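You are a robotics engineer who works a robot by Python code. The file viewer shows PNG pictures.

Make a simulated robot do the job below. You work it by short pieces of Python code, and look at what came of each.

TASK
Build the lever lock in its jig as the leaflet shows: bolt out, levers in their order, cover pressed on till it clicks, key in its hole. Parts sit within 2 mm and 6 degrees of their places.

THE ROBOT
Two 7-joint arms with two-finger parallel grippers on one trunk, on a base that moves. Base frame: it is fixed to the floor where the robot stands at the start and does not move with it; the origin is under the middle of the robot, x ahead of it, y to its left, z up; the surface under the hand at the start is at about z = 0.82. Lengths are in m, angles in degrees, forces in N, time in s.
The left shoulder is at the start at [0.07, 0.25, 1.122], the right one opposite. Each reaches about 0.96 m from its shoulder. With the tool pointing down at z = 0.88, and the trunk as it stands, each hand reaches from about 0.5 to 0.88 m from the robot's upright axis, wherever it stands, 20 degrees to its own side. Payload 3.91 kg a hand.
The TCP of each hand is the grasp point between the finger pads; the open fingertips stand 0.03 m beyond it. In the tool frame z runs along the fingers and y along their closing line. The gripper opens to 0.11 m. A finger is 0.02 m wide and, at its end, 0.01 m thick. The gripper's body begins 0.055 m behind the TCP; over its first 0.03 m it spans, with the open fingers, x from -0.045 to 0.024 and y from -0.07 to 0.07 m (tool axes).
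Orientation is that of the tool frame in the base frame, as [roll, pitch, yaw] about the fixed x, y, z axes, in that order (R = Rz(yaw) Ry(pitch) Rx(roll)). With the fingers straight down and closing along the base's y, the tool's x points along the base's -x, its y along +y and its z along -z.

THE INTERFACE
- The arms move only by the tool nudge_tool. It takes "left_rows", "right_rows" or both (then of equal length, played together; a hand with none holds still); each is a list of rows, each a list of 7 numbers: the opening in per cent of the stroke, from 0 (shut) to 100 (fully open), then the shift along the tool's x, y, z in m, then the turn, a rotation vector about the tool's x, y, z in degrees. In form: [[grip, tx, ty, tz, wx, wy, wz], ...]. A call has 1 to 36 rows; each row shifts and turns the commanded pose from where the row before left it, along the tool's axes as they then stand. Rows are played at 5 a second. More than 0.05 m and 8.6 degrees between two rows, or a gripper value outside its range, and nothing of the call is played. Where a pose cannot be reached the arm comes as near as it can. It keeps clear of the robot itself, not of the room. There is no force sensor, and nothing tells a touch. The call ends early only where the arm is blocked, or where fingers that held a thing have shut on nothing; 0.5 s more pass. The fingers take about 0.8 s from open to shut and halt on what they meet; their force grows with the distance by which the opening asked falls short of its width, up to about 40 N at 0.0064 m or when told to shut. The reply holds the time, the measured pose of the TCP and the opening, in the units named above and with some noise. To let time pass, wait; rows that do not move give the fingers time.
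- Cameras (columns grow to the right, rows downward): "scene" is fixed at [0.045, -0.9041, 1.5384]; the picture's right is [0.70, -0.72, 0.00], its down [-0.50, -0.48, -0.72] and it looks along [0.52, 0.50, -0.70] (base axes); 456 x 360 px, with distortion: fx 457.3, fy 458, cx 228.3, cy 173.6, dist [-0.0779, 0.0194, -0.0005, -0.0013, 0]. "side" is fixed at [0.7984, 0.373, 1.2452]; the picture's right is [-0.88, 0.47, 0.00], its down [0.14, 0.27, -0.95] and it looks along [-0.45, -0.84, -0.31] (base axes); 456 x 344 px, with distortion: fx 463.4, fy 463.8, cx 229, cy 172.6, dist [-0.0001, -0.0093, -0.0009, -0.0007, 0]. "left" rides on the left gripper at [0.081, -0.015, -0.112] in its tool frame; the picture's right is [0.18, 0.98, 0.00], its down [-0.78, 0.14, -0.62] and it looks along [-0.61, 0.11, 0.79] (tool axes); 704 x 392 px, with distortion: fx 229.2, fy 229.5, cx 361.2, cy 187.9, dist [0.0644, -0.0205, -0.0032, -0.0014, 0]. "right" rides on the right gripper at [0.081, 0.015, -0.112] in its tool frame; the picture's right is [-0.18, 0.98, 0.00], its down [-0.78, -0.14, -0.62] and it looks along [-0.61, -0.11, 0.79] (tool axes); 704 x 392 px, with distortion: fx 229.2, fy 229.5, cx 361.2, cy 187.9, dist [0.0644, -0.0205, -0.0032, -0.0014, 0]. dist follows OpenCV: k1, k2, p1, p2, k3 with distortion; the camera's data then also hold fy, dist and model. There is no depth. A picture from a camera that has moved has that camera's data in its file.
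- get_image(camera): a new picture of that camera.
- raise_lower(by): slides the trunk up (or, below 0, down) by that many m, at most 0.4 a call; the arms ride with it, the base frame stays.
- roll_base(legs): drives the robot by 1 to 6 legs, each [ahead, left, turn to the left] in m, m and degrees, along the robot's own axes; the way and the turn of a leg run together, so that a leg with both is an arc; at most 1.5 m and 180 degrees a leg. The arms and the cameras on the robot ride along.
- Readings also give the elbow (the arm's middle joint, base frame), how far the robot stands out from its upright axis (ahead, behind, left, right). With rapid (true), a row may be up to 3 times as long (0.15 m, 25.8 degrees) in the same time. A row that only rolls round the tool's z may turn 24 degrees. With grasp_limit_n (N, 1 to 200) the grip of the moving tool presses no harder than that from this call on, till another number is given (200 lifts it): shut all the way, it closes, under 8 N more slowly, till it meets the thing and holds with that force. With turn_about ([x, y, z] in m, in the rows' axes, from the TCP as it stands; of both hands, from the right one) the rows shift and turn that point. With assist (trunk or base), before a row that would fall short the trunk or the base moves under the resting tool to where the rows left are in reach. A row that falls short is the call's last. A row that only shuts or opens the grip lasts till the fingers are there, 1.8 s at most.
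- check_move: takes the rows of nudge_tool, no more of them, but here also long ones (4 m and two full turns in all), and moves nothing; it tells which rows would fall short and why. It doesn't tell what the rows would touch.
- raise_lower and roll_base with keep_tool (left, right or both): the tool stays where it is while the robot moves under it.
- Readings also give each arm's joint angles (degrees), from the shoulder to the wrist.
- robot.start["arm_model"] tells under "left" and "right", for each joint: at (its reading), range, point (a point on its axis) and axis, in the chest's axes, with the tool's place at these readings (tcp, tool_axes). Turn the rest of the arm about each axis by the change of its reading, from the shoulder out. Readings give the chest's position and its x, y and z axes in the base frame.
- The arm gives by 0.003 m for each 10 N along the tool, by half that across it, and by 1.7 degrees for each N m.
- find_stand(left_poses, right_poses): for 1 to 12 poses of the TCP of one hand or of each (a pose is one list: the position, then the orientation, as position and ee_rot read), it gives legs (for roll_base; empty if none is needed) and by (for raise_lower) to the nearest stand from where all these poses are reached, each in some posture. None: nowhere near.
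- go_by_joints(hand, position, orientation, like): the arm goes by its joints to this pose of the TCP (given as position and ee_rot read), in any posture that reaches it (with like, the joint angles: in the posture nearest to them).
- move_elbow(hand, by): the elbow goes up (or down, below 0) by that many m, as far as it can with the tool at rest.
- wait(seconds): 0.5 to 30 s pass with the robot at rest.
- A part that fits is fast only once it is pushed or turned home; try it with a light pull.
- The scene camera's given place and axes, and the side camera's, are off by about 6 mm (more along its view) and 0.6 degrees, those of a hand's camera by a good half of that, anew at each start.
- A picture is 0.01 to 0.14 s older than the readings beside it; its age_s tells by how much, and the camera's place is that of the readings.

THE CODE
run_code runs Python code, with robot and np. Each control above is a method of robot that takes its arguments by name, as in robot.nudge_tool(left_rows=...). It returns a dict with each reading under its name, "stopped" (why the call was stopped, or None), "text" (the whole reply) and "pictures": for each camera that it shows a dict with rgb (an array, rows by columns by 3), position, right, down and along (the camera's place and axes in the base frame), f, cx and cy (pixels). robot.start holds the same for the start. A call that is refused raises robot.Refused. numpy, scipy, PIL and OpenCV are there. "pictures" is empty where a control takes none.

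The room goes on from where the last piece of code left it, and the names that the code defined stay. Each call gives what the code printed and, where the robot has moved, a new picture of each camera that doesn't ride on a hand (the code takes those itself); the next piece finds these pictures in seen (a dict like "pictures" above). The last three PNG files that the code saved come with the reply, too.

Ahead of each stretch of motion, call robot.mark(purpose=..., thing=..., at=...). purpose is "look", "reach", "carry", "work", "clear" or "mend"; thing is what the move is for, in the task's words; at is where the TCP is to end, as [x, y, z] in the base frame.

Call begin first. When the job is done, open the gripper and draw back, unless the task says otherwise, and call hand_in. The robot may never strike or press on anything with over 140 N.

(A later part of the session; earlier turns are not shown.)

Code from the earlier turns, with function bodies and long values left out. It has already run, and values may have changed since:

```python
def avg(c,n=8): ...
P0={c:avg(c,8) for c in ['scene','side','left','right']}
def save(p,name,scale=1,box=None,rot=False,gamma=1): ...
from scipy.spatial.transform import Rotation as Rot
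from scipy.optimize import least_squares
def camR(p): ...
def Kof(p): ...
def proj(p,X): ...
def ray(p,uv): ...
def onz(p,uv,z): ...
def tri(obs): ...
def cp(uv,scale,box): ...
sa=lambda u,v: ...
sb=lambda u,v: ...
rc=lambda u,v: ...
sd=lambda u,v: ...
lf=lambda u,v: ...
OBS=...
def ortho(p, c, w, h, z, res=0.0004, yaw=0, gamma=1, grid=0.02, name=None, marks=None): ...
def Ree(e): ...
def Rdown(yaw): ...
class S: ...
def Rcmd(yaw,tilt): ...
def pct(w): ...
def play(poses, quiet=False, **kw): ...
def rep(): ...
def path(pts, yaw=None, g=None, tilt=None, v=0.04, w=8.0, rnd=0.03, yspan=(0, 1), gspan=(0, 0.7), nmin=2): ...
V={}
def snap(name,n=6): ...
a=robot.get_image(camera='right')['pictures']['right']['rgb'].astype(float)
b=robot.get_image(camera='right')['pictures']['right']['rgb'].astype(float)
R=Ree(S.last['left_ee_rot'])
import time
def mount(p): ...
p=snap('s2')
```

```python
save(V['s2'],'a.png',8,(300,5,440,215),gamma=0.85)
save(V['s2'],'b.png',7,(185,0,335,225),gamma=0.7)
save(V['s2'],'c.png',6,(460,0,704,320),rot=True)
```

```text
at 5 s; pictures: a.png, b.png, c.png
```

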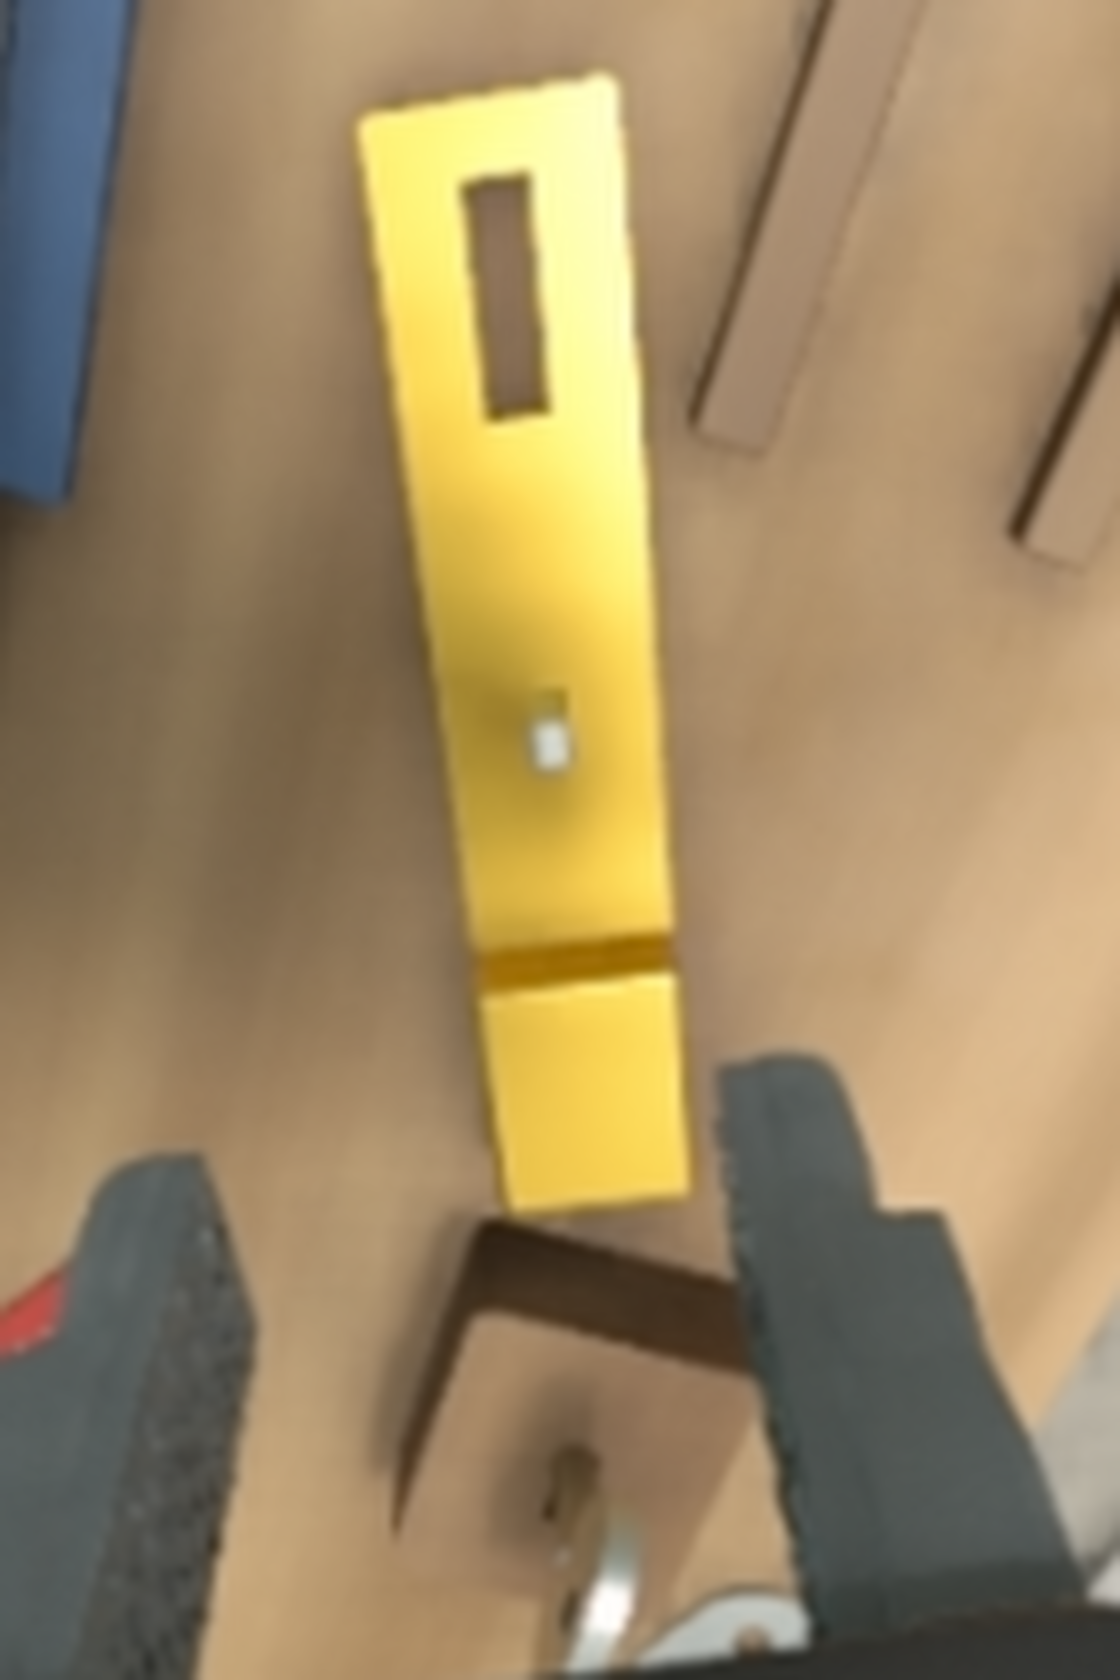

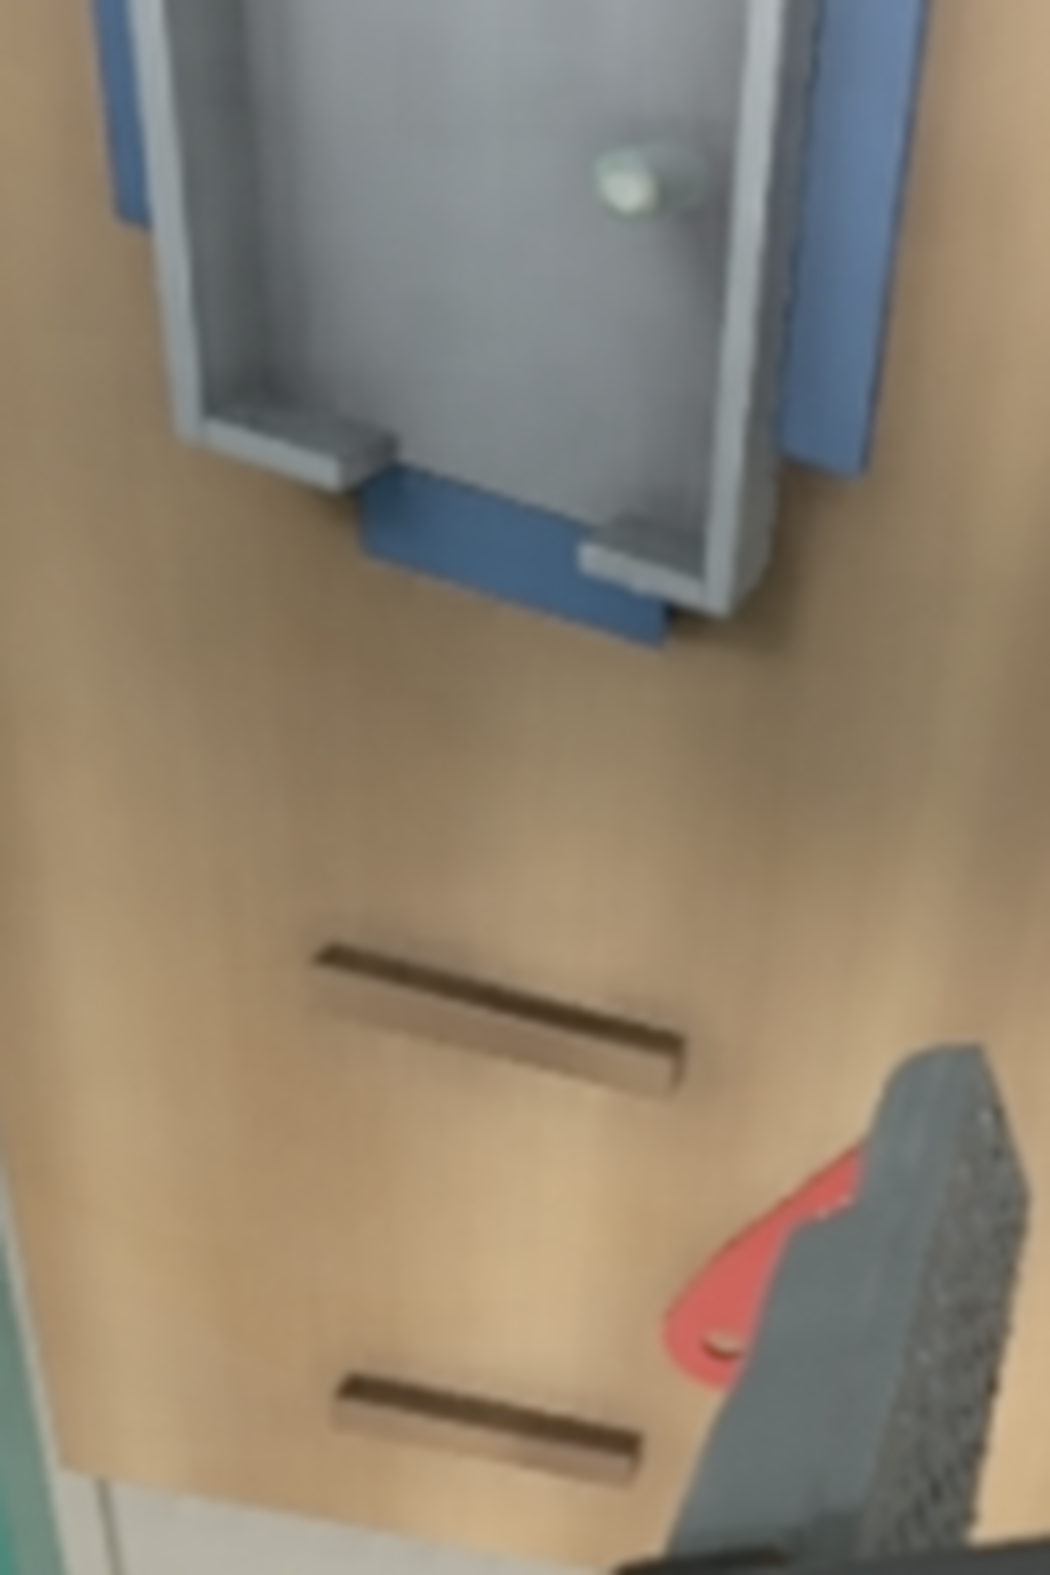

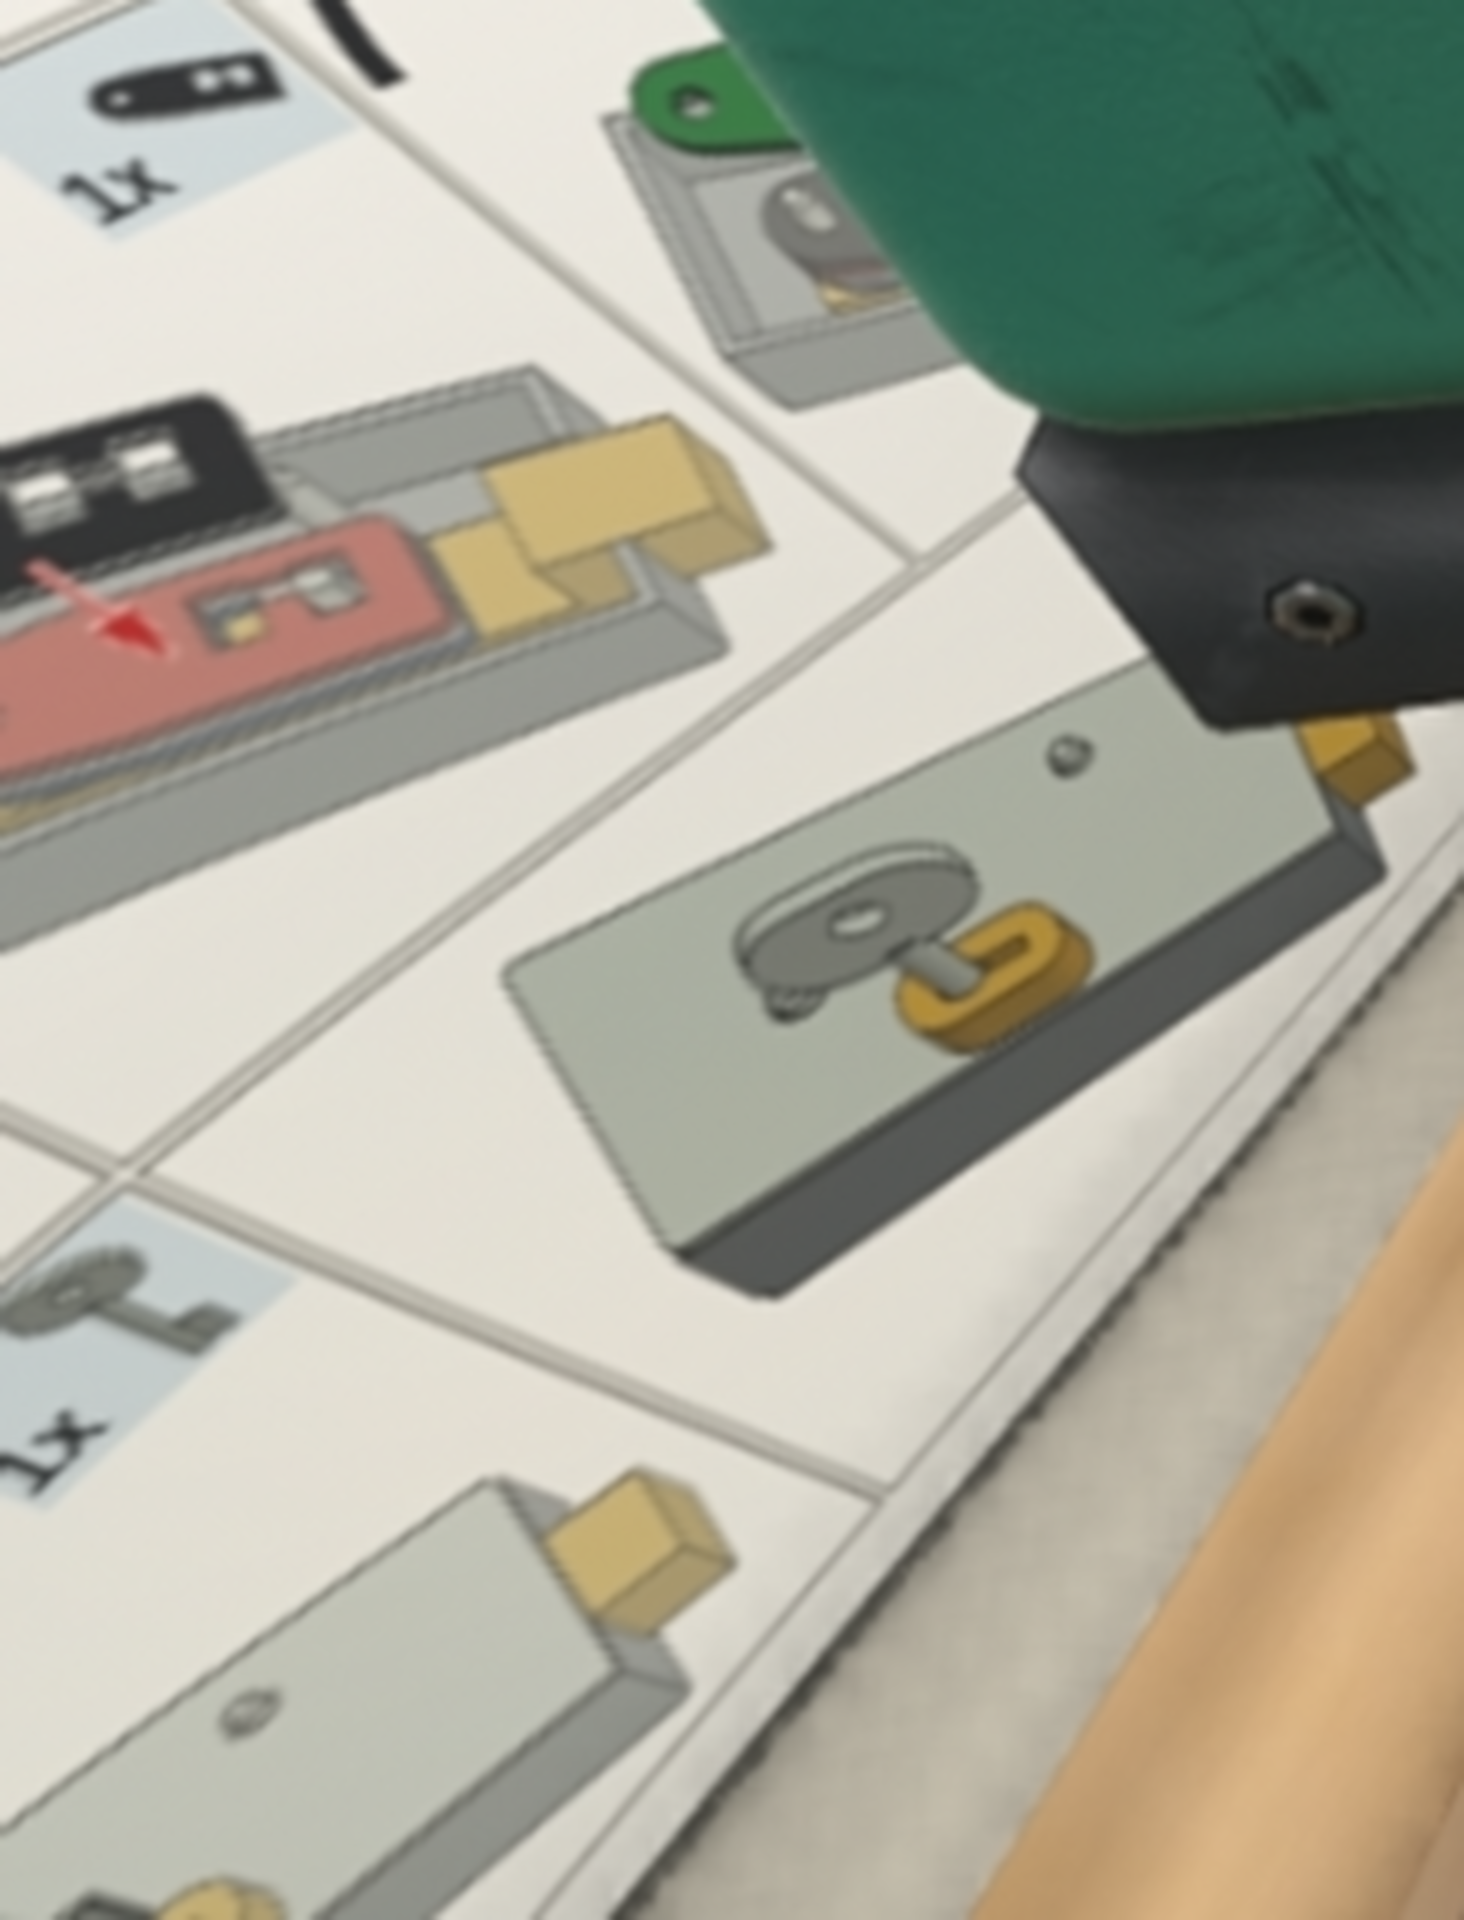

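```python
a_=np.radians(10.3); b_=np.radians(38.08)
rN=np.array([-np.sin(a_),np.cos(a_),0]); aN=np.array([-np.sin(b_)*np.cos(a_),-np.sin(b_)*np.sin(a_),np.cos(b_)]); RN=np.array([rN,np.cross(aN,rN),aN]).T; tN=np.array([0.0811,0.0145,-0.112])
print(RN.T)
def toolpose(p):
    R=camR(p)@RN.T; return p['position']-R@tN,R
def mk(view,scale,box): return lambda u,v:(view,cp((u,v),scale,box))
rc=mk('s0',5,(255,50)); r0f=mk('s0',4,(180,100)); r1=mk('s1',7,(300,0)); r2a=mk('s2',8,(300,5)); r2b=mk('s2',7,(185,0)); r1f=mk('s1',2,(0,0)); r2f=mk('s2',2,(0,0)); r0=mk('s0',2,(0,0))
for k in OBS: OBS[k]=[('s0' if c=='right' else c,uv) for c,uv in OBS[k]]
del OBS['keytop']
def add(k,*o): OBS.setdefault(k,[]).extend(o)
add('pin2',r1(608,361),r2b(628,190))
add('case_nr',r1(187,350),r2b(177,438))
add('case_fr',r1(492,637),r2b(727,618))
add('b_nr',r1f(441,296),r2b(60,1467))
add('stump',r2a(551,745))
add('white_h',r1(612,1424),r2a(752,1641))
add('notch_n',r1(280,437),r2b(335,490))
add('notch_f',r1(412,562),r2b(581,570))
add('bt_l',r1(879,456),r2a(358,117),sb(143,241),rc(712,430),sd(584,372))
add('bt_r',r1(1020,499),r2a(617,71),rc(731,476),sd(529,394))
add('slot1',r1(916,516),r2a(461,182)); add('slot2',r1(951,526),r2a(530,171)); add('slot3',r1(893,654),r2a(551,413)); add('slot4',r1(861,645),r2a(486,423))
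add('head_tip_l',r1(641,1096),r2a(509,1213),sb(566,392),rc(480,541))
add('head_tip_r',r2a(690,1193),sb(616,323),rc(502,580))
add('head_in_l',r1(702,960),r2a(483,996),sb(453,340),sd(449,279))
add('head_in_r',r2a(675,973),sb(505,276),sd(401,291))
add('head_base_l',r1(686,932),r2a(478,955)); 
add('jig_a',r1(215,463),r2b(362,553),sa(914,1138),rc(554,235))
add('jig_b',r1(388,621),r2b(662,648),sa(1048,1060),rc(555,326))
add('jig_c',r1(600,579),r2b(860,477),rc(621,382))
add('rail1',r1(962,695),r2a(690,420))
add('rail2',r1(1088,828),r2a(1008,532))
add('blk_b',r1(597,1093),r2a(484,1216),rc(460,521))
add('blk_t',r1(605,1154),r2a(478,1308),sb(594,402),sd(402,217))
add('leaf_bl',r1f(1229,166),mk('scene',6,(236,25))(29,720),lf(414,254))
# finger corners: (view, uv, sx, sy)
FING=[(r0f(408,225),1,-1),(r0f(443,308),-1,-1),(r0f(1034,119),1,1),(r0f(1031,215),-1,1),
      (r1(99,1057),1,-1),(r1(151,1210),-1,-1),(r1(715,951),1,1),
      (r2a(204,1153),1,-1),(r2a(258,1325),-1,-1),(r2a(716,1068),1,1)]
def pert(p,d):
    q=dict(p); R=camR(p); q['position']=p['position']+R@d[:3]; R2=R@Rot.from_rotvec(d[3:]).as_matrix()
    q['right'],q['down'],q['along']=R2.T; return q
CAL={}; PT={}; VN={}
def toolcam(d=None):
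    q=dict(V['s0']); q['position']=tN; q['right'],q['down'],q['along']=RN.T
    return pert(q,CAL['m'] if d is None else d)
def BA(verbose=True,usef=True):
    names=[k for k in OBS if len(OBS[k])>=2]; views=sorted({c for k in names for c,_ in OBS[k] if c in V}); fx=['scene','side','left']
    blocks=['m']+fx+views
    X0=np.array([PT[k] if k in PT else tri([((V[c] if c in V else P0[c]),uv) for c,uv in OBS[k]])[0] for k in names])
    idx={c:([i for i,k in enumerate(names) for cc,uv in OBS[k] if cc==c],np.array([uv for k in names for cc,uv in OBS[k] if cc==c])) for c in fx+views}
    def unpack(x): return {b:x[6*i:6*i+6]*1e-3 for i,b in enumerate(blocks)},x[6*len(blocks):6*len(blocks)+3]*1e-3,x[6*len(blocks)+3:].reshape(-1,3)*1e-3
    def f(x,det=False):
        D,fo,X=unpack(x); o=[];E={}
        for c in fx+views:
            q=pert(pert(V[c],D[c]),D['m']) if c in V else pert(P0[c],D[c])
            e=proj(q,X[idx[c][0]])-idx[c][1]; E[c]=e; o.append(e.ravel()/0.35)
            o.append(D[c]/(np.r_[[3e-4]*3,[8e-4]*3] if c in V else np.r_[[5e-3]*3,[8e-3]*3]))
        o.append(D['m']/np.r_[[2.5e-3]*3,[5e-3]*3]); o.append(fo/3e-4)
        tc=toolcam(D['m'])
        e=np.array([proj(tc,np.array([sx*(0.01+fo[0]),sy*(V[c]['w']/2+fo[1]),0.03+fo[2]]))-uv for (c,uv),sx,sy in FING]); E['f']=e
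        if usef: o.append(e.ravel()/0.35)
        return E if det else np.concatenate(o)
    x0=np.r_[np.zeros(6*len(blocks)+3),X0.ravel()*1e3]
    s=least_squares(f,x0,loss='soft_l1',f_scale=2)
    D,fo,X=unpack(s.x); CAL.update(D); PT.update(dict(zip(names,X)))
    sd_=np.sqrt(np.diag(np.linalg.inv(s.jac.T@s.jac)))
    E=f(s.x,True)
    print('mount',D['m']*1e3,'sd',sd_[:6],'tool pos',toolcam()['position'],'fo',fo*1e3)
    for c in fx+views:
        print(c,np.round(D[c]*1e3,2),'rms',round(np.sqrt((E[c]**2).mean()),2),[(names[i],np.round(e,1)) for i,e in zip(idx[c][0],E[c]) if np.abs(e).max()>0.9])
    print('fing',np.round(E['f'].T,2))
    if verbose:
        for i,k in enumerate(names): print(k,X[i],np.round(sd_[6*len(blocks)+3+3*i:][:3],2))
def C(c):
    if c in V: return pert(pert(V[c],CAL.get(c,np.zeros(6))),CAL['m'])
    return pert(P0[c],CAL[c])
BA(False,False); print(PT['bt_l'],PT['pin1']); BA()
```

```text
[[-0.1788  0.9839  0.    ]
 [-0.7745 -0.1407 -0.6168]
 [-0.6068 -0.1103  0.7872]]
mount [ 0.1226 -1.1373 -0.3856  2.9376  0.8944  1.5779] sd [1.1056 1.7106 1.764  2.7562 2.5925 2.9146] tool pos [ 0.0822  0.0148 -0.1116] fo [ 0. -0. -0.]
scene [-3.75  1.19 -3.17 -1.71  1.85  4.2 ] rms 0.21 []
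side [ 4.14  3.41  5.21 -4.06  0.45 -3.76] rms 0.32 [('head_in_r', array([-1.2,  0.1]))]
left [ 2.43  1.27 -5.88 -3.62 -2.31  6.56] rms 0.48 [('b_fl', array([-0.4,  1.1]))]
s0 [-0.04 -0.03  0.07  0.09 -0.09  0.04] rms 0.19 []
s1 [ 0.01  0.11 -0.2  -0.02 -0.3   0.13] rms 0.25 [('b_nr', array([-1.2, -0.3]))]
s2 [ 0.04 -0.1   0.11  0.    0.42 -0.14] rms 0.17 []
fing [[0.17 1.89 3.07 2.74 1.45 2.16 1.91 2.1  2.65 1.66]
 [1.99 3.92 1.97 4.38 2.01 3.46 2.46 1.97 4.01 2.03]]
[ 0.4621 -0.4314  0.8318] [ 0.4076 -0.3903  0.8522]
mount [ 2.0026  1.1037 -3.4958  0.7951 -1.9728  2.447 ] sd [0.3361 0.3863 0.84   2.0233 1.7945 1.6568] tool pos [ 0.082   0.0167 -0.1154] fo [-0.6968  0.5481  0.0741]
scene [-4.79 -2.28 -5.16 -1.78  3.97  4.69] rms 0.22 []
side [ 2.09  1.94  3.21 -2.33  1.62 -1.52] rms 0.32 [('head_in_r', array([-1.2,  0.1]))]
left [ 2.53  3.39 -6.99 -6.11 -3.97  6.44] rms 0.49 [('b_fl', array([-0.4,  1.2]))]
s0 [-0.15  0.04  0.13 -0.12 -0.43 -0.08] rms 0.2 []
s1 [-0.02  0.13 -0.22 -0.01 -0.28  0.08] rms 0.25 [('b_nr', array([-1.2, -0.3]))]
s2 [-0.   -0.25  0.06  0.21  0.39 -0.07] rms 0.18 []
fing [[-0.63  0.35  0.12  0.14 -0.14  0.06 -0.18  0.23  0.36 -0.14]
 [-0.07  0.04 -0.1   0.22  0.01 -0.41  0.33 -0.02  0.15 -0.11]]
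b_nl [ 0.3749 -0.1625  0.8317] [0.9  1.07 1.43]
b_nr [ 0.2867 -0.6502  0.8316] [0.63 0.73 1.18]
b_fr [ 0.5501 -0.6997  0.8306] [0.86 0.95 1.5 ]
b_fl [ 0.6389 -0.2101  0.8306] [1.11 1.19 1.56]
red_h [ 0.4069 -0.6049  0.8355] [0.64 0.72 1.33]
white_h [ 0.5398 -0.6183  0.8341] [0.59 0.79 1.31]
black_h [ 0.4688 -0.2546  0.8352] [0.8  0.87 1.34]
green_h [ 0.4705 -0.3458  0.8344] [0.79 0.99 1.29]
cov_h1 [ 0.3925 -0.2621  0.8348] [0.77 0.87 1.33]
cov_h2 [ 0.399  -0.3123  0.8353] [0.72 0.79 1.29]
pin1 [ 0.409  -0.39    0.8558] [0.65 0.74 1.24]
pin2 [ 0.4173 -0.4404  0.8545] [0.4  0.45 1.11]
case_nl [ 0.3855 -0.3613  0.8514] [0.68 0.74 1.25]
case_fl [ 0.4419 -0.3703  0.8512] [0.69 0.77 1.25]
case_nr [ 0.366  -0.4691  0.8521] [0.46 0.47 1.02]
case_fr [ 0.4222 -0.4794  0.8523] [0.4  0.49 1.13]
blue_h [ 0.573  -0.2256  0.8417] [0.94 0.98 1.48]
stump [ 0.4882 -0.4804  0.8475] [0.44 0.55 1.24]
notch_n [ 0.3817 -0.4718  0.8527] [0.5  0.5  1.28]
notch_f [ 0.4063 -0.4768  0.851 ] [0.45 0.53 1.4 ]
bt_l [ 0.4636 -0.4314  0.8355] [0.41 0.48 1.21]
bt_r [ 0.4868 -0.4253  0.8351] [0.44 0.49 1.28]
slot1 [ 0.4736 -0.4349  0.8359] [0.43 0.49 1.8 ]
slot2 [ 0.48   -0.4334  0.8341] [0.46 0.5  1.86]
slot3 [ 0.4846 -0.4526  0.8339] [0.48 0.54 1.96]
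slot4 [ 0.4781 -0.4538  0.8367] [0.45 0.53 1.88]
head_tip_l [ 0.4905 -0.5372  0.847 ] [0.46 0.62 1.28]
head_tip_r [ 0.5128 -0.5321  0.8467] [0.52 0.65 1.32]
head_in_l [ 0.4841 -0.5092  0.8459] [0.43 0.59 1.24]
head_in_r [ 0.5057 -0.5042  0.8462] [0.49 0.61 1.25]
head_base_l [ 0.4833 -0.5096  0.834 ] [0.5  0.84 2.05]
jig_a [ 0.3745 -0.4833  0.8342] [0.47 0.49 1.11]
jig_b [ 0.4089 -0.4896  0.8339] [0.42 0.5  1.18]
jig_c [ 0.4353 -0.4665  0.8365] [0.41 0.5  1.41]
rail1 [ 0.4988 -0.4517  0.8342] [0.56 0.56 2.14]
rail2 [ 0.5345 -0.4583  0.8326] [0.9  0.64 2.54]
blk_b [ 0.4881 -0.5464  0.8329] [0.53 0.83 1.69]
blk_t [ 0.4876 -0.5471  0.855 ] [0.44 0.67 1.23]
leaf_bl [ 0.6686 -0.3421  0.8239] [1.4  0.85 1.69]
at 5 s; pictures: none, as the robot has not moved
```

```python
def dirv(a): return np.array([np.cos(np.radians(a)),np.sin(np.radians(a)),0])
tail=(PT['bt_l']+PT['bt_r'])/2; g=tail-dirv(104)*0.078; print(g)
def tp(name):
    p,R=toolpose(V[name]); c,Rc=V[name]['cmd']
    print(name,'tool',p,'err',np.round((p-c)*1e3,2),'rot',np.round(np.degrees(Rot.from_matrix(R@Rc.T).as_rotvec()),2),'abs tilt',np.round(np.degrees([R[1,2],-R[0,2]]),2))
r=play(path([(g[0],g[1],0.905),(g[0],g[1],0.882)],yaw=104,g=pct(0.038),tilt=(-0.1,-0.25,0),v=0.02))
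p=snap('s3')
for k in V: tp(k)
save(p,'a.png',2); save(p,'b.png',8,(290,0,430,200),gamma=0.85); save(p,'c.png',7,(120,0,320,200),gamma=0.7)
```

```text
[ 0.4941 -0.504   0.8353]
t 5.8 cmd [ 0.4941 -0.504   0.882 ] 104.0 meas [0.4934, -0.5033, 0.8815] [179.9, 0.0, 104.0] err mm [-0.67  0.71 -0.5 ] rot [0.12 0.15 0.  ] w 0.0377 q [-35.3, 113.1, 13.6, 106.9, -77.5, 62.3, -80.2] chest [0.0041, -0.0019, 1.1224]
s0 tool [ 0.3227 -0.4837  1.1721] err [-0.18 -0.31 -0.56] rot [0.04 0.1  0.08] abs tilt [0.04 0.1 ]
s1 tool [ 0.4189 -0.4951  1.0006] err [-1.08 -0.08  0.61] rot [0.23 0.28 0.29] abs tilt [0.23 0.28]
s2 tool [ 0.4835 -0.5039  0.9354] err [-0.49  0.05  0.41] rot [0.23 0.38 0.01] abs tilt [0.23 0.38]
s3 tool [ 0.4933 -0.5037  0.8811] err [-0.79  0.28 -0.91] rot [0.18 0.2  0.03] abs tilt [ 0.08 -0.05]
at 6 s; pictures: scene, side, a.png, b.png, c.png
```

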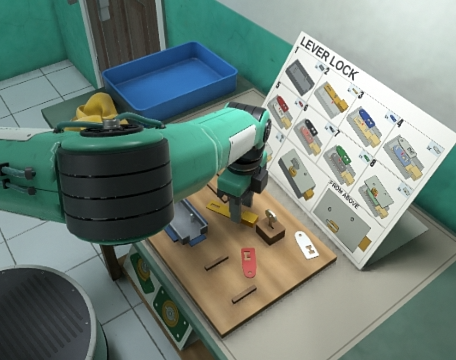

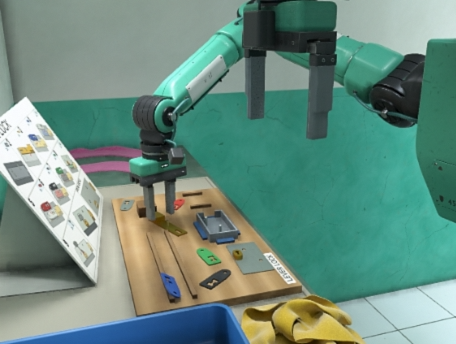

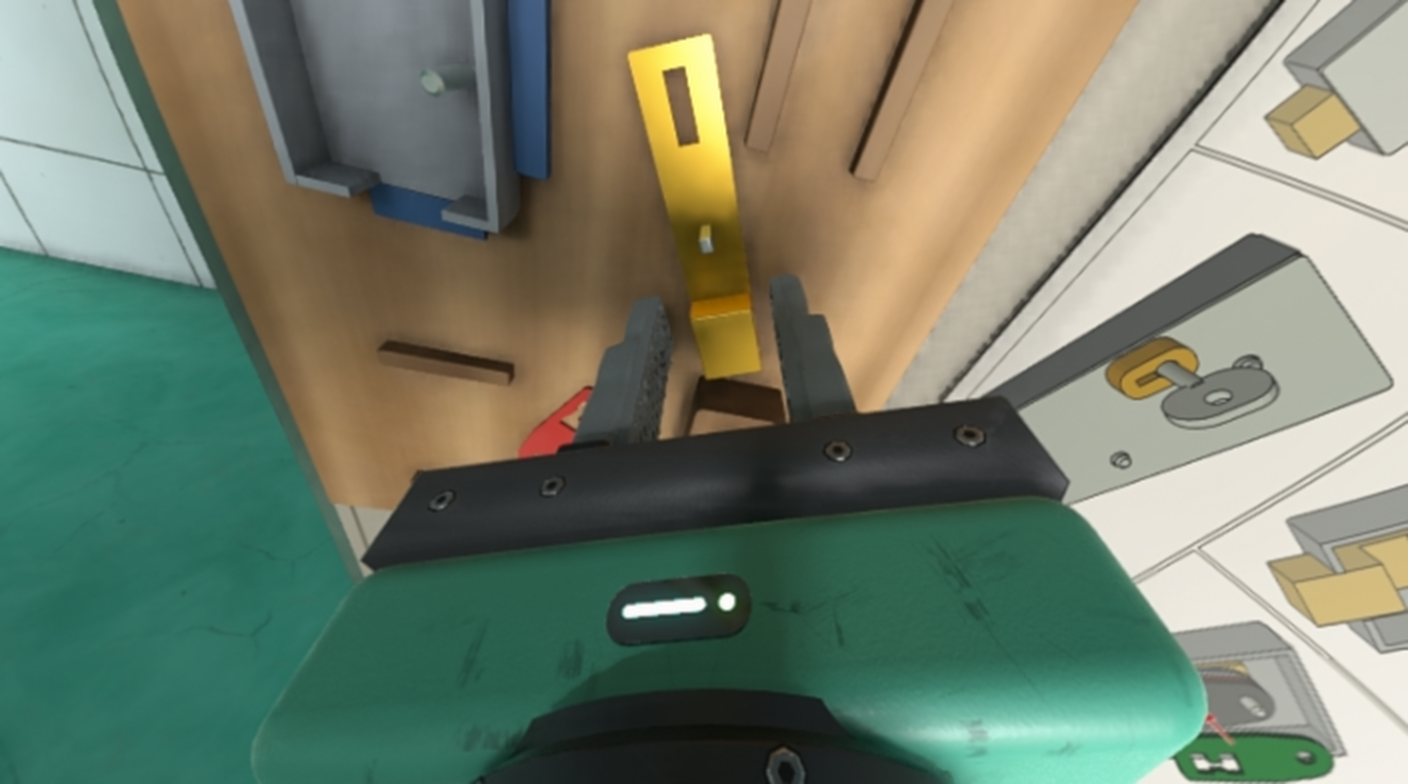

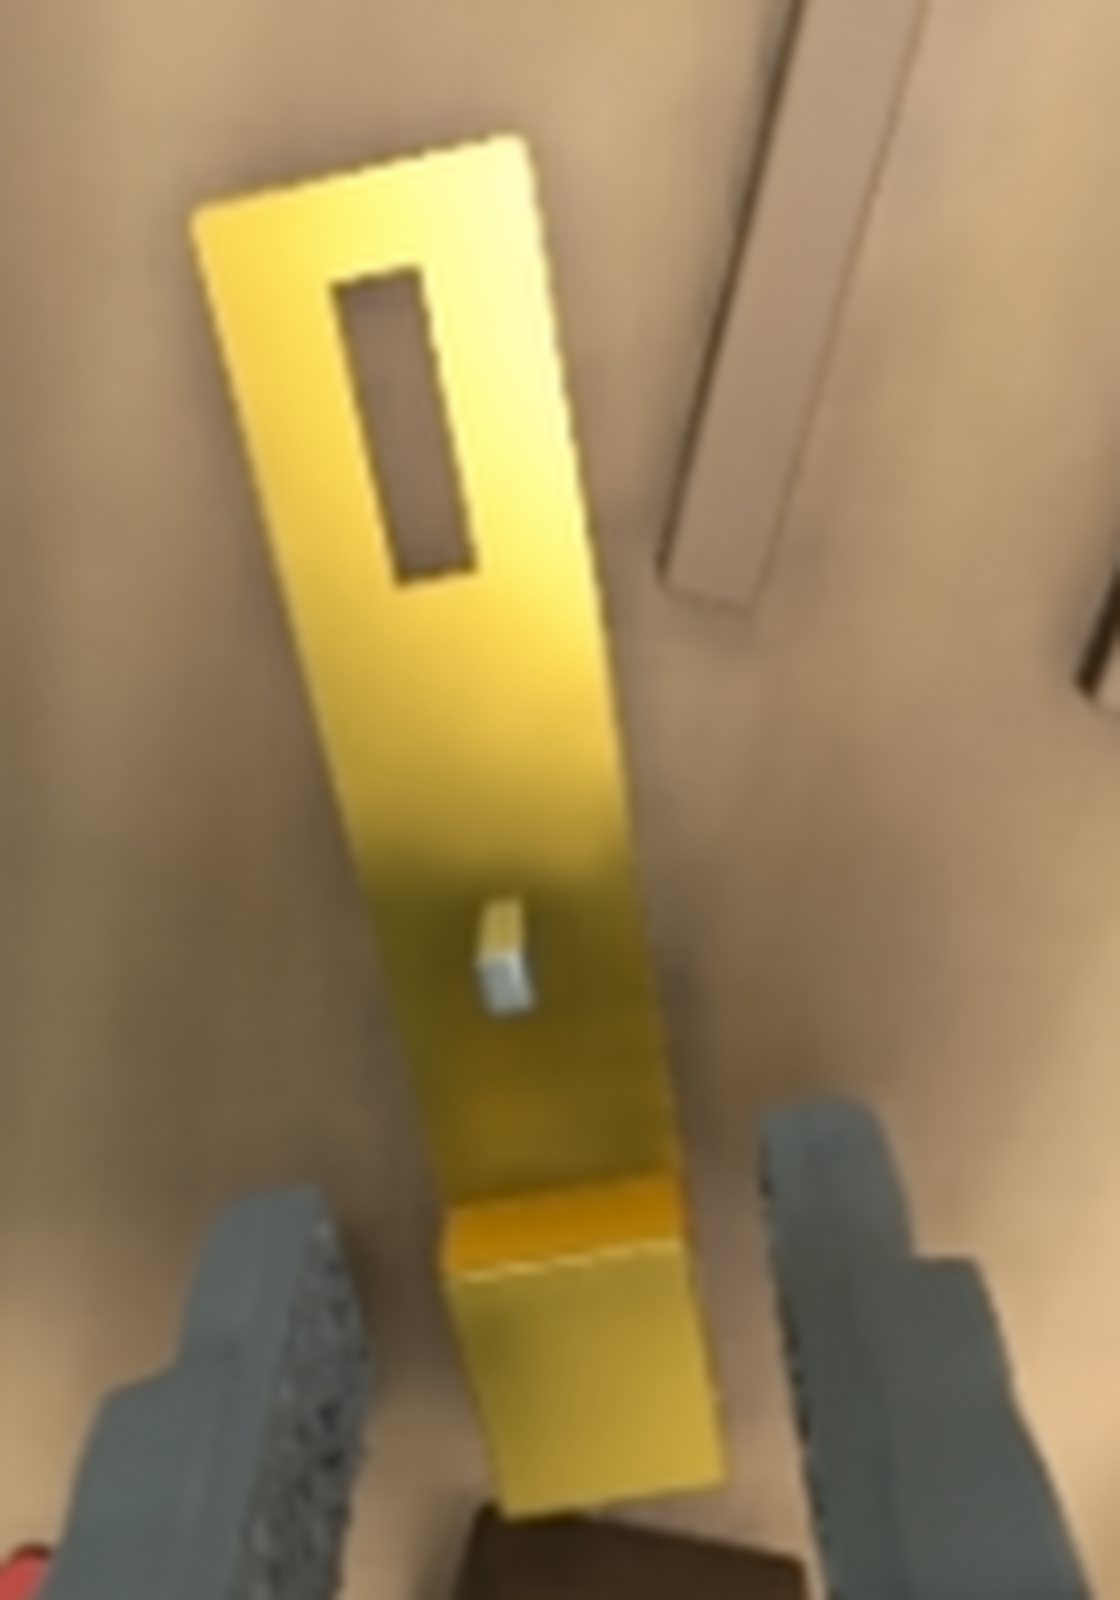

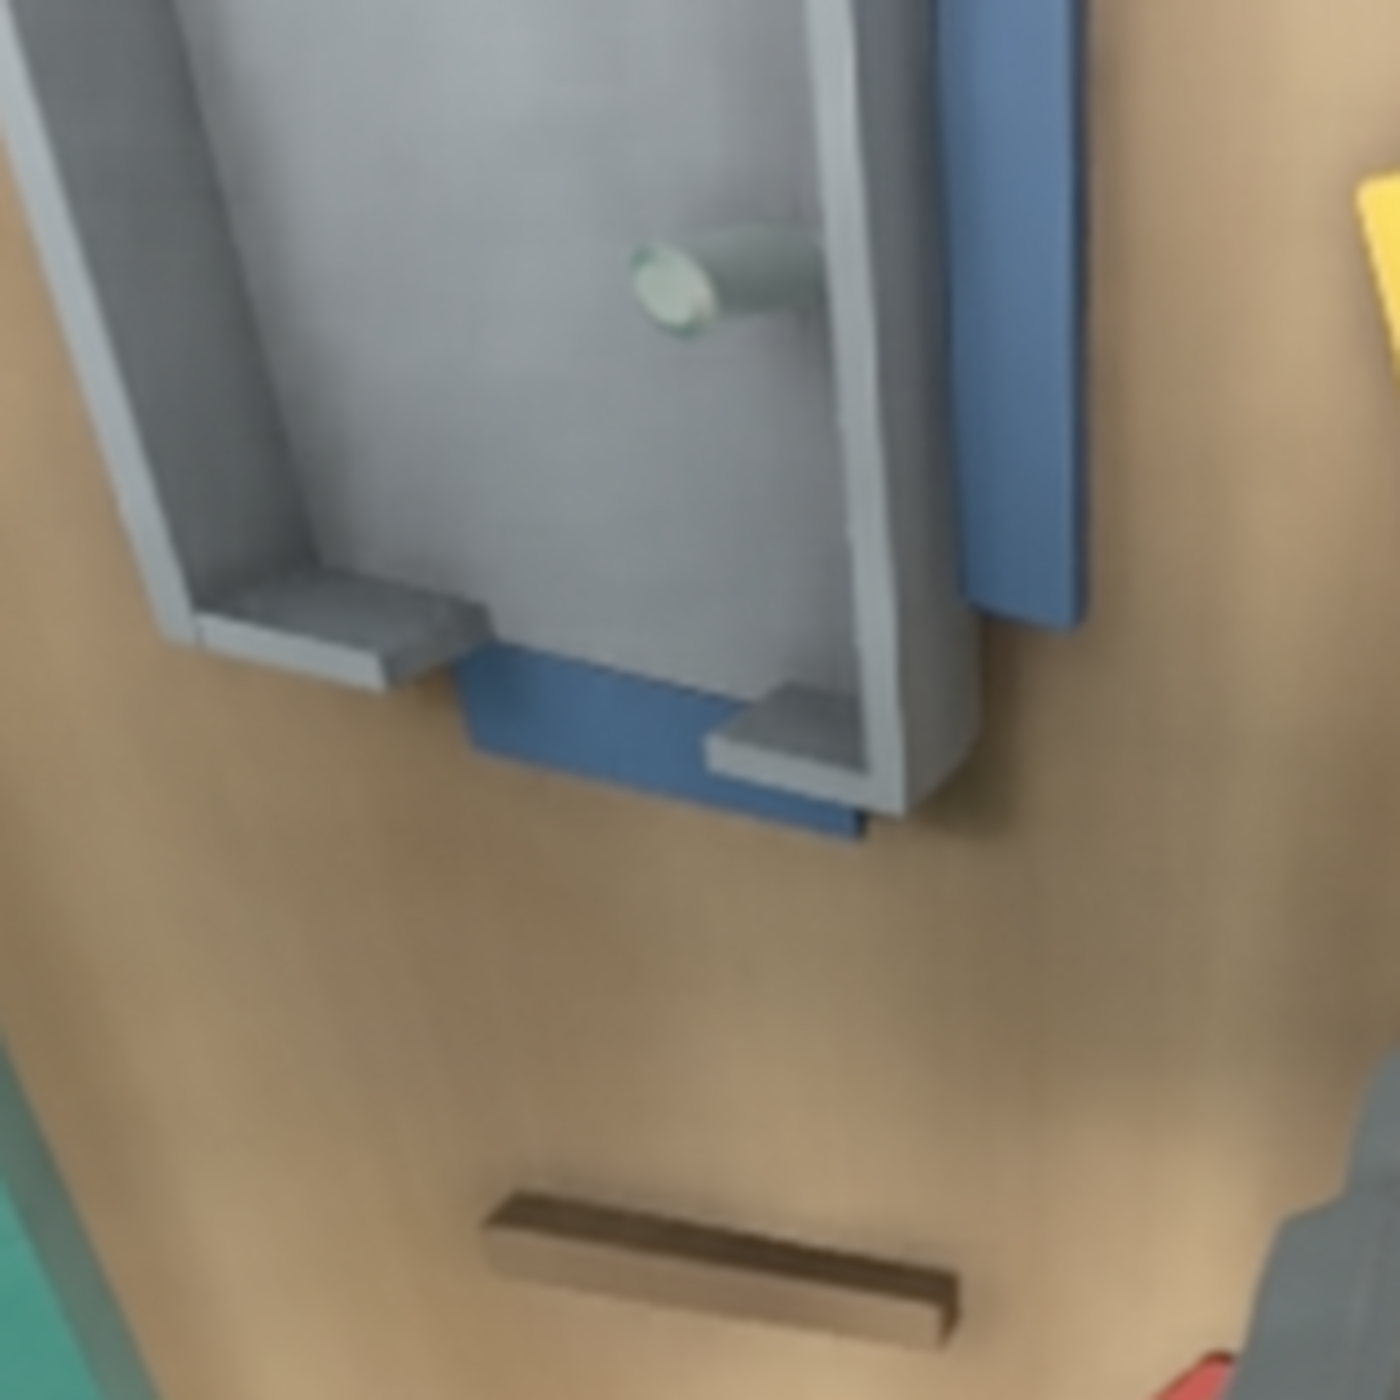

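```python
r3a=mk('s3',8,(290,0)); r3b=mk('s3',7,(120,0)); r3f=mk('s3',2,(0,0))
new={'bt_l':r3a(188,214),'bt_r':r3a(523,130),'slot1':r3a(330,284),'slot2':r3a(421,264),'slot3':r3a(478,571),'slot4':r3a(396,587),'stump':r3a(506,981),
'head_base_l':r3a(447,1211),'head_in_l':r3a(444,1281),'head_in_r':r3a(685,1240),'head_tip_l':r3a(503,1519),'head_tip_r':r3a(725,1481),
'pin2':r3b(671,291),'case_nr':r3b(163,637),'case_fr':r3b(905,816),'notch_n':r3b(386,692),'notch_f':r3b(708,768),'jig_a':r3b(473,749),'jig_b':r3b(858,838),'jig_c':r3b(1076,631),'b_nr':r3f(332,502)}
for k,o in new.items(): print(k,np.round(proj(C('s3'),PT[k])-o[1],2),end='; '); add(k,o)
print()
FING+= [(r3a(316,1185),1,-1),(r3a(372,1360),-1,-1),(r3a(756,1113),1,1)]
BA()
```

```text
bt_l [ 0.33 -2.3 ]; bt_r [ 0.43 -2.16]; slot1 [ 0.7  -1.49]; slot2 [ 0.75 -1.57]; slot3 [ 0.69 -1.59]; slot4 [ 0.3  -1.22]; stump [ 0.62 -0.9 ]; head_base_l [ 0.78 -0.9 ]; head_in_l [ 1.49 -2.34]; head_in_r [ 0.58 -1.29]; head_tip_l [ 1.01 -1.5 ]; head_tip_r [ 0.8  -0.61]; pin2 [ 1.31 -1.45]; case_nr [-0.32 -1.06]; case_fr [-0.42 -0.91]; notch_n [-1.79 -1.36]; notch_f [ 0.5  -1.02]; jig_a [-0.35 -1.06]; jig_b [ 0.33 -0.8 ]; jig_c [ 0.03 -1.68]; b_nr [-0.42 -0.45]; 
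mount [ 2.3094  0.9755 -3.708  -0.2658 -3.3794  2.1593] sd [0.305  0.3526 0.7668 1.7728 1.6495 1.6056] tool pos [ 0.0822  0.017  -0.1155] fo [-0.6719  0.612   0.0724]
scene [-5.4  -2.56 -4.7  -2.    4.69  4.12] rms 0.21 []
side [ 2.29  2.09  4.2  -1.91  1.46  0.05] rms 0.36 [('head_in_l', array([-0.3, -0.9])), ('head_in_r', array([-1.2,  0. ]))]
left [ 2.14  3.39 -6.76 -5.99 -4.94  7.01] rms 0.49 [('b_fl', array([-0.4,  1.2]))]
s0 [-0.11 -0.02  0.13  0.11 -0.24 -0.1 ] rms 0.2 []
s1 [-0.08  0.25 -0.2  -0.23 -0.37  0.13] rms 0.25 [('b_nr', array([-1. , -0.2]))]
s2 [-0.16 -0.07  0.27 -0.2   0.31  0.1 ] rms 0.24 [('b_nr', array([1.1, 0.2]))]
s3 [ 0.2  -0.23 -0.22  0.4   0.01 -0.2 ] rms 0.18 []
fing [[-0.69  0.32  0.06  0.08 -0.27 -0.03 -0.23  0.08  0.25 -0.18  0.46  0.09  0.17]
 [-0.13  0.   -0.14  0.22 -0.03 -0.43  0.29 -0.06  0.13 -0.16  0.22  0.12  0.02]]
b_nl [ 0.3751 -0.1629  0.8318] [0.86 0.99 1.31]
b_nr [ 0.2868 -0.6504  0.8321] [0.57 0.64 0.94]
b_fr [ 0.5498 -0.6998  0.8314] [0.82 0.89 1.35]
b_fl [ 0.6387 -0.2107  0.8309] [1.04 1.11 1.43]
red_h [ 0.4068 -0.6051  0.8361] [0.61 0.68 1.18]
white_h [ 0.5395 -0.6185  0.8348] [0.52 0.74 1.15]
black_h [ 0.4687 -0.2551  0.8354] [0.75 0.8  1.2 ]
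green_h [ 0.4704 -0.3461  0.8347] [0.76 0.96 1.15]
cov_h1 [ 0.3926 -0.2625  0.835 ] [0.73 0.81 1.2 ]
cov_h2 [ 0.399  -0.3127  0.8355] [0.68 0.75 1.16]
pin1 [ 0.409  -0.3903  0.8561] [0.61 0.71 1.11]
pin2 [ 0.4172 -0.4405  0.8554] [0.35 0.4  0.88]
case_nl [ 0.3855 -0.3616  0.8516] [0.65 0.7  1.12]
case_fl [ 0.4418 -0.3706  0.8515] [0.65 0.73 1.11]
case_nr [ 0.366  -0.4692  0.8523] [0.42 0.42 0.81]
case_fr [ 0.4223 -0.4796  0.8523] [0.34 0.44 0.92]
blue_h [ 0.5729 -0.2261  0.842 ] [0.88 0.9  1.34]
stump [ 0.488  -0.4806  0.8479] [0.31 0.49 1.07]
notch_n [ 0.3815 -0.4724  0.8517] [0.49 0.45 0.96]
notch_f [ 0.4062 -0.4769  0.8516] [0.41 0.45 0.99]
bt_l [ 0.4635 -0.4318  0.8359] [0.32 0.41 1.02]
bt_r [ 0.4868 -0.4257  0.8354] [0.32 0.42 1.13]
slot1 [ 0.4735 -0.4352  0.8364] [0.32 0.42 1.4 ]
slot2 [ 0.4799 -0.4337  0.8346] [0.32 0.42 1.47]
slot3 [ 0.4844 -0.4529  0.8346] [0.32 0.47 1.52]
slot4 [ 0.4781 -0.4541  0.8367] [0.31 0.46 1.45]
head_tip_l [ 0.49   -0.5374  0.8481] [0.34 0.58 1.05]
head_tip_r [ 0.5125 -0.5322  0.8471] [0.37 0.6  1.08]
head_in_l [ 0.4836 -0.5095  0.8473] [0.33 0.55 1.08]
head_in_r [ 0.5055 -0.5045  0.8468] [0.34 0.56 1.08]
head_base_l [ 0.483  -0.5097  0.8348] [0.33 0.7  1.47]
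jig_a [ 0.3745 -0.4836  0.8344] [0.42 0.43 0.87]
jig_b [ 0.4089 -0.4898  0.8344] [0.37 0.44 0.94]
jig_c [ 0.4353 -0.4669  0.8368] [0.34 0.44 1.08]
rail1 [ 0.4987 -0.452   0.8347] [0.5  0.51 2.03]
rail2 [ 0.5342 -0.4587  0.8331] [0.85 0.6  2.43]
blk_b [ 0.4879 -0.5466  0.8335] [0.48 0.8  1.56]
blk_t [ 0.4874 -0.5473  0.8555] [0.39 0.63 1.09]
leaf_bl [ 0.6682 -0.3427  0.8242] [1.33 0.77 1.6 ]
at 6 s; pictures: none, as the robot has not moved
```

```python
r=play(path([(0.4946,-0.5046,0.8638)],v=0.012))
p=snap('s4'); tp('s4')
def grip(g,**kw): return play([(S.p,S.yaw,S.tilt,g)],**kw)
r=grip(0,grasp_limit_n=25)
p=snap('s5'); tp('s5')
save(V['s4'],'a.png',8,(290,0,430,210),gamma=0.85);save(V['s5'],'b.png',8,(290,0,430,210),gamma=0.85)
for k in ['bt_l','bt_r','slot1','slot2','slot3','slot4','stump','head_tip_l','head_tip_r']: print(k,(proj(C('s4'),PT[k])-(290,0)+0.5)*8-0.5)
```

```text
t 6.6 cmd [ 0.4946 -0.5046  0.8638] 104.0 meas [0.4926, -0.5041, 0.8644] [179.9, 0.0, 104.0] err mm [-2.   0.5  0.6] rot [0.12 0.15 0.  ] w 0.0374 q [-38.1, 113.5, 13.8, 106.3, -78.1, 59.9, -80.1] chest [0.004, -0.0017, 1.1224]
s4 tool [ 0.4949 -0.5042  0.8634] err [ 0.33  0.44 -0.42] rot [0.32 0.28 0.1 ] abs tilt [0.22 0.03]
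t 7.6 cmd [ 0.4946 -0.5046  0.8638] 104.0 meas [0.4928, -0.5041, 0.8645] [179.9, 0.2, 103.9] err mm [-1.8  0.5  0.7] rot [-0.07  0.1  -0.1 ] w 0.0235 q [-38.2, 113.7, 13.8, 106.4, -78.3, 59.8, -79.9] chest [0.0038, -0.0017, 1.1224]
s5 tool [ 0.4948 -0.5053  0.8649] err [ 0.21 -0.75  1.09] rot [-0.03  0.12  0.01] abs tilt [-0.13 -0.13]
bt_l [119.5814 216.5481]
bt_r [494.5109 124.5891]
slot1 [280.8927 298.381 ]
slot2 [383.0159 276.0655]
slot3 [449.3252 613.3501]
slot4 [357.5289 632.3705]
stump [ 481.0373 1063.1232]
head_tip_l [ 483.5307 1625.4104]
head_tip_r [ 723.3714 1588.7144]
at 8 s; pictures: scene, side, a.png, b.png
```

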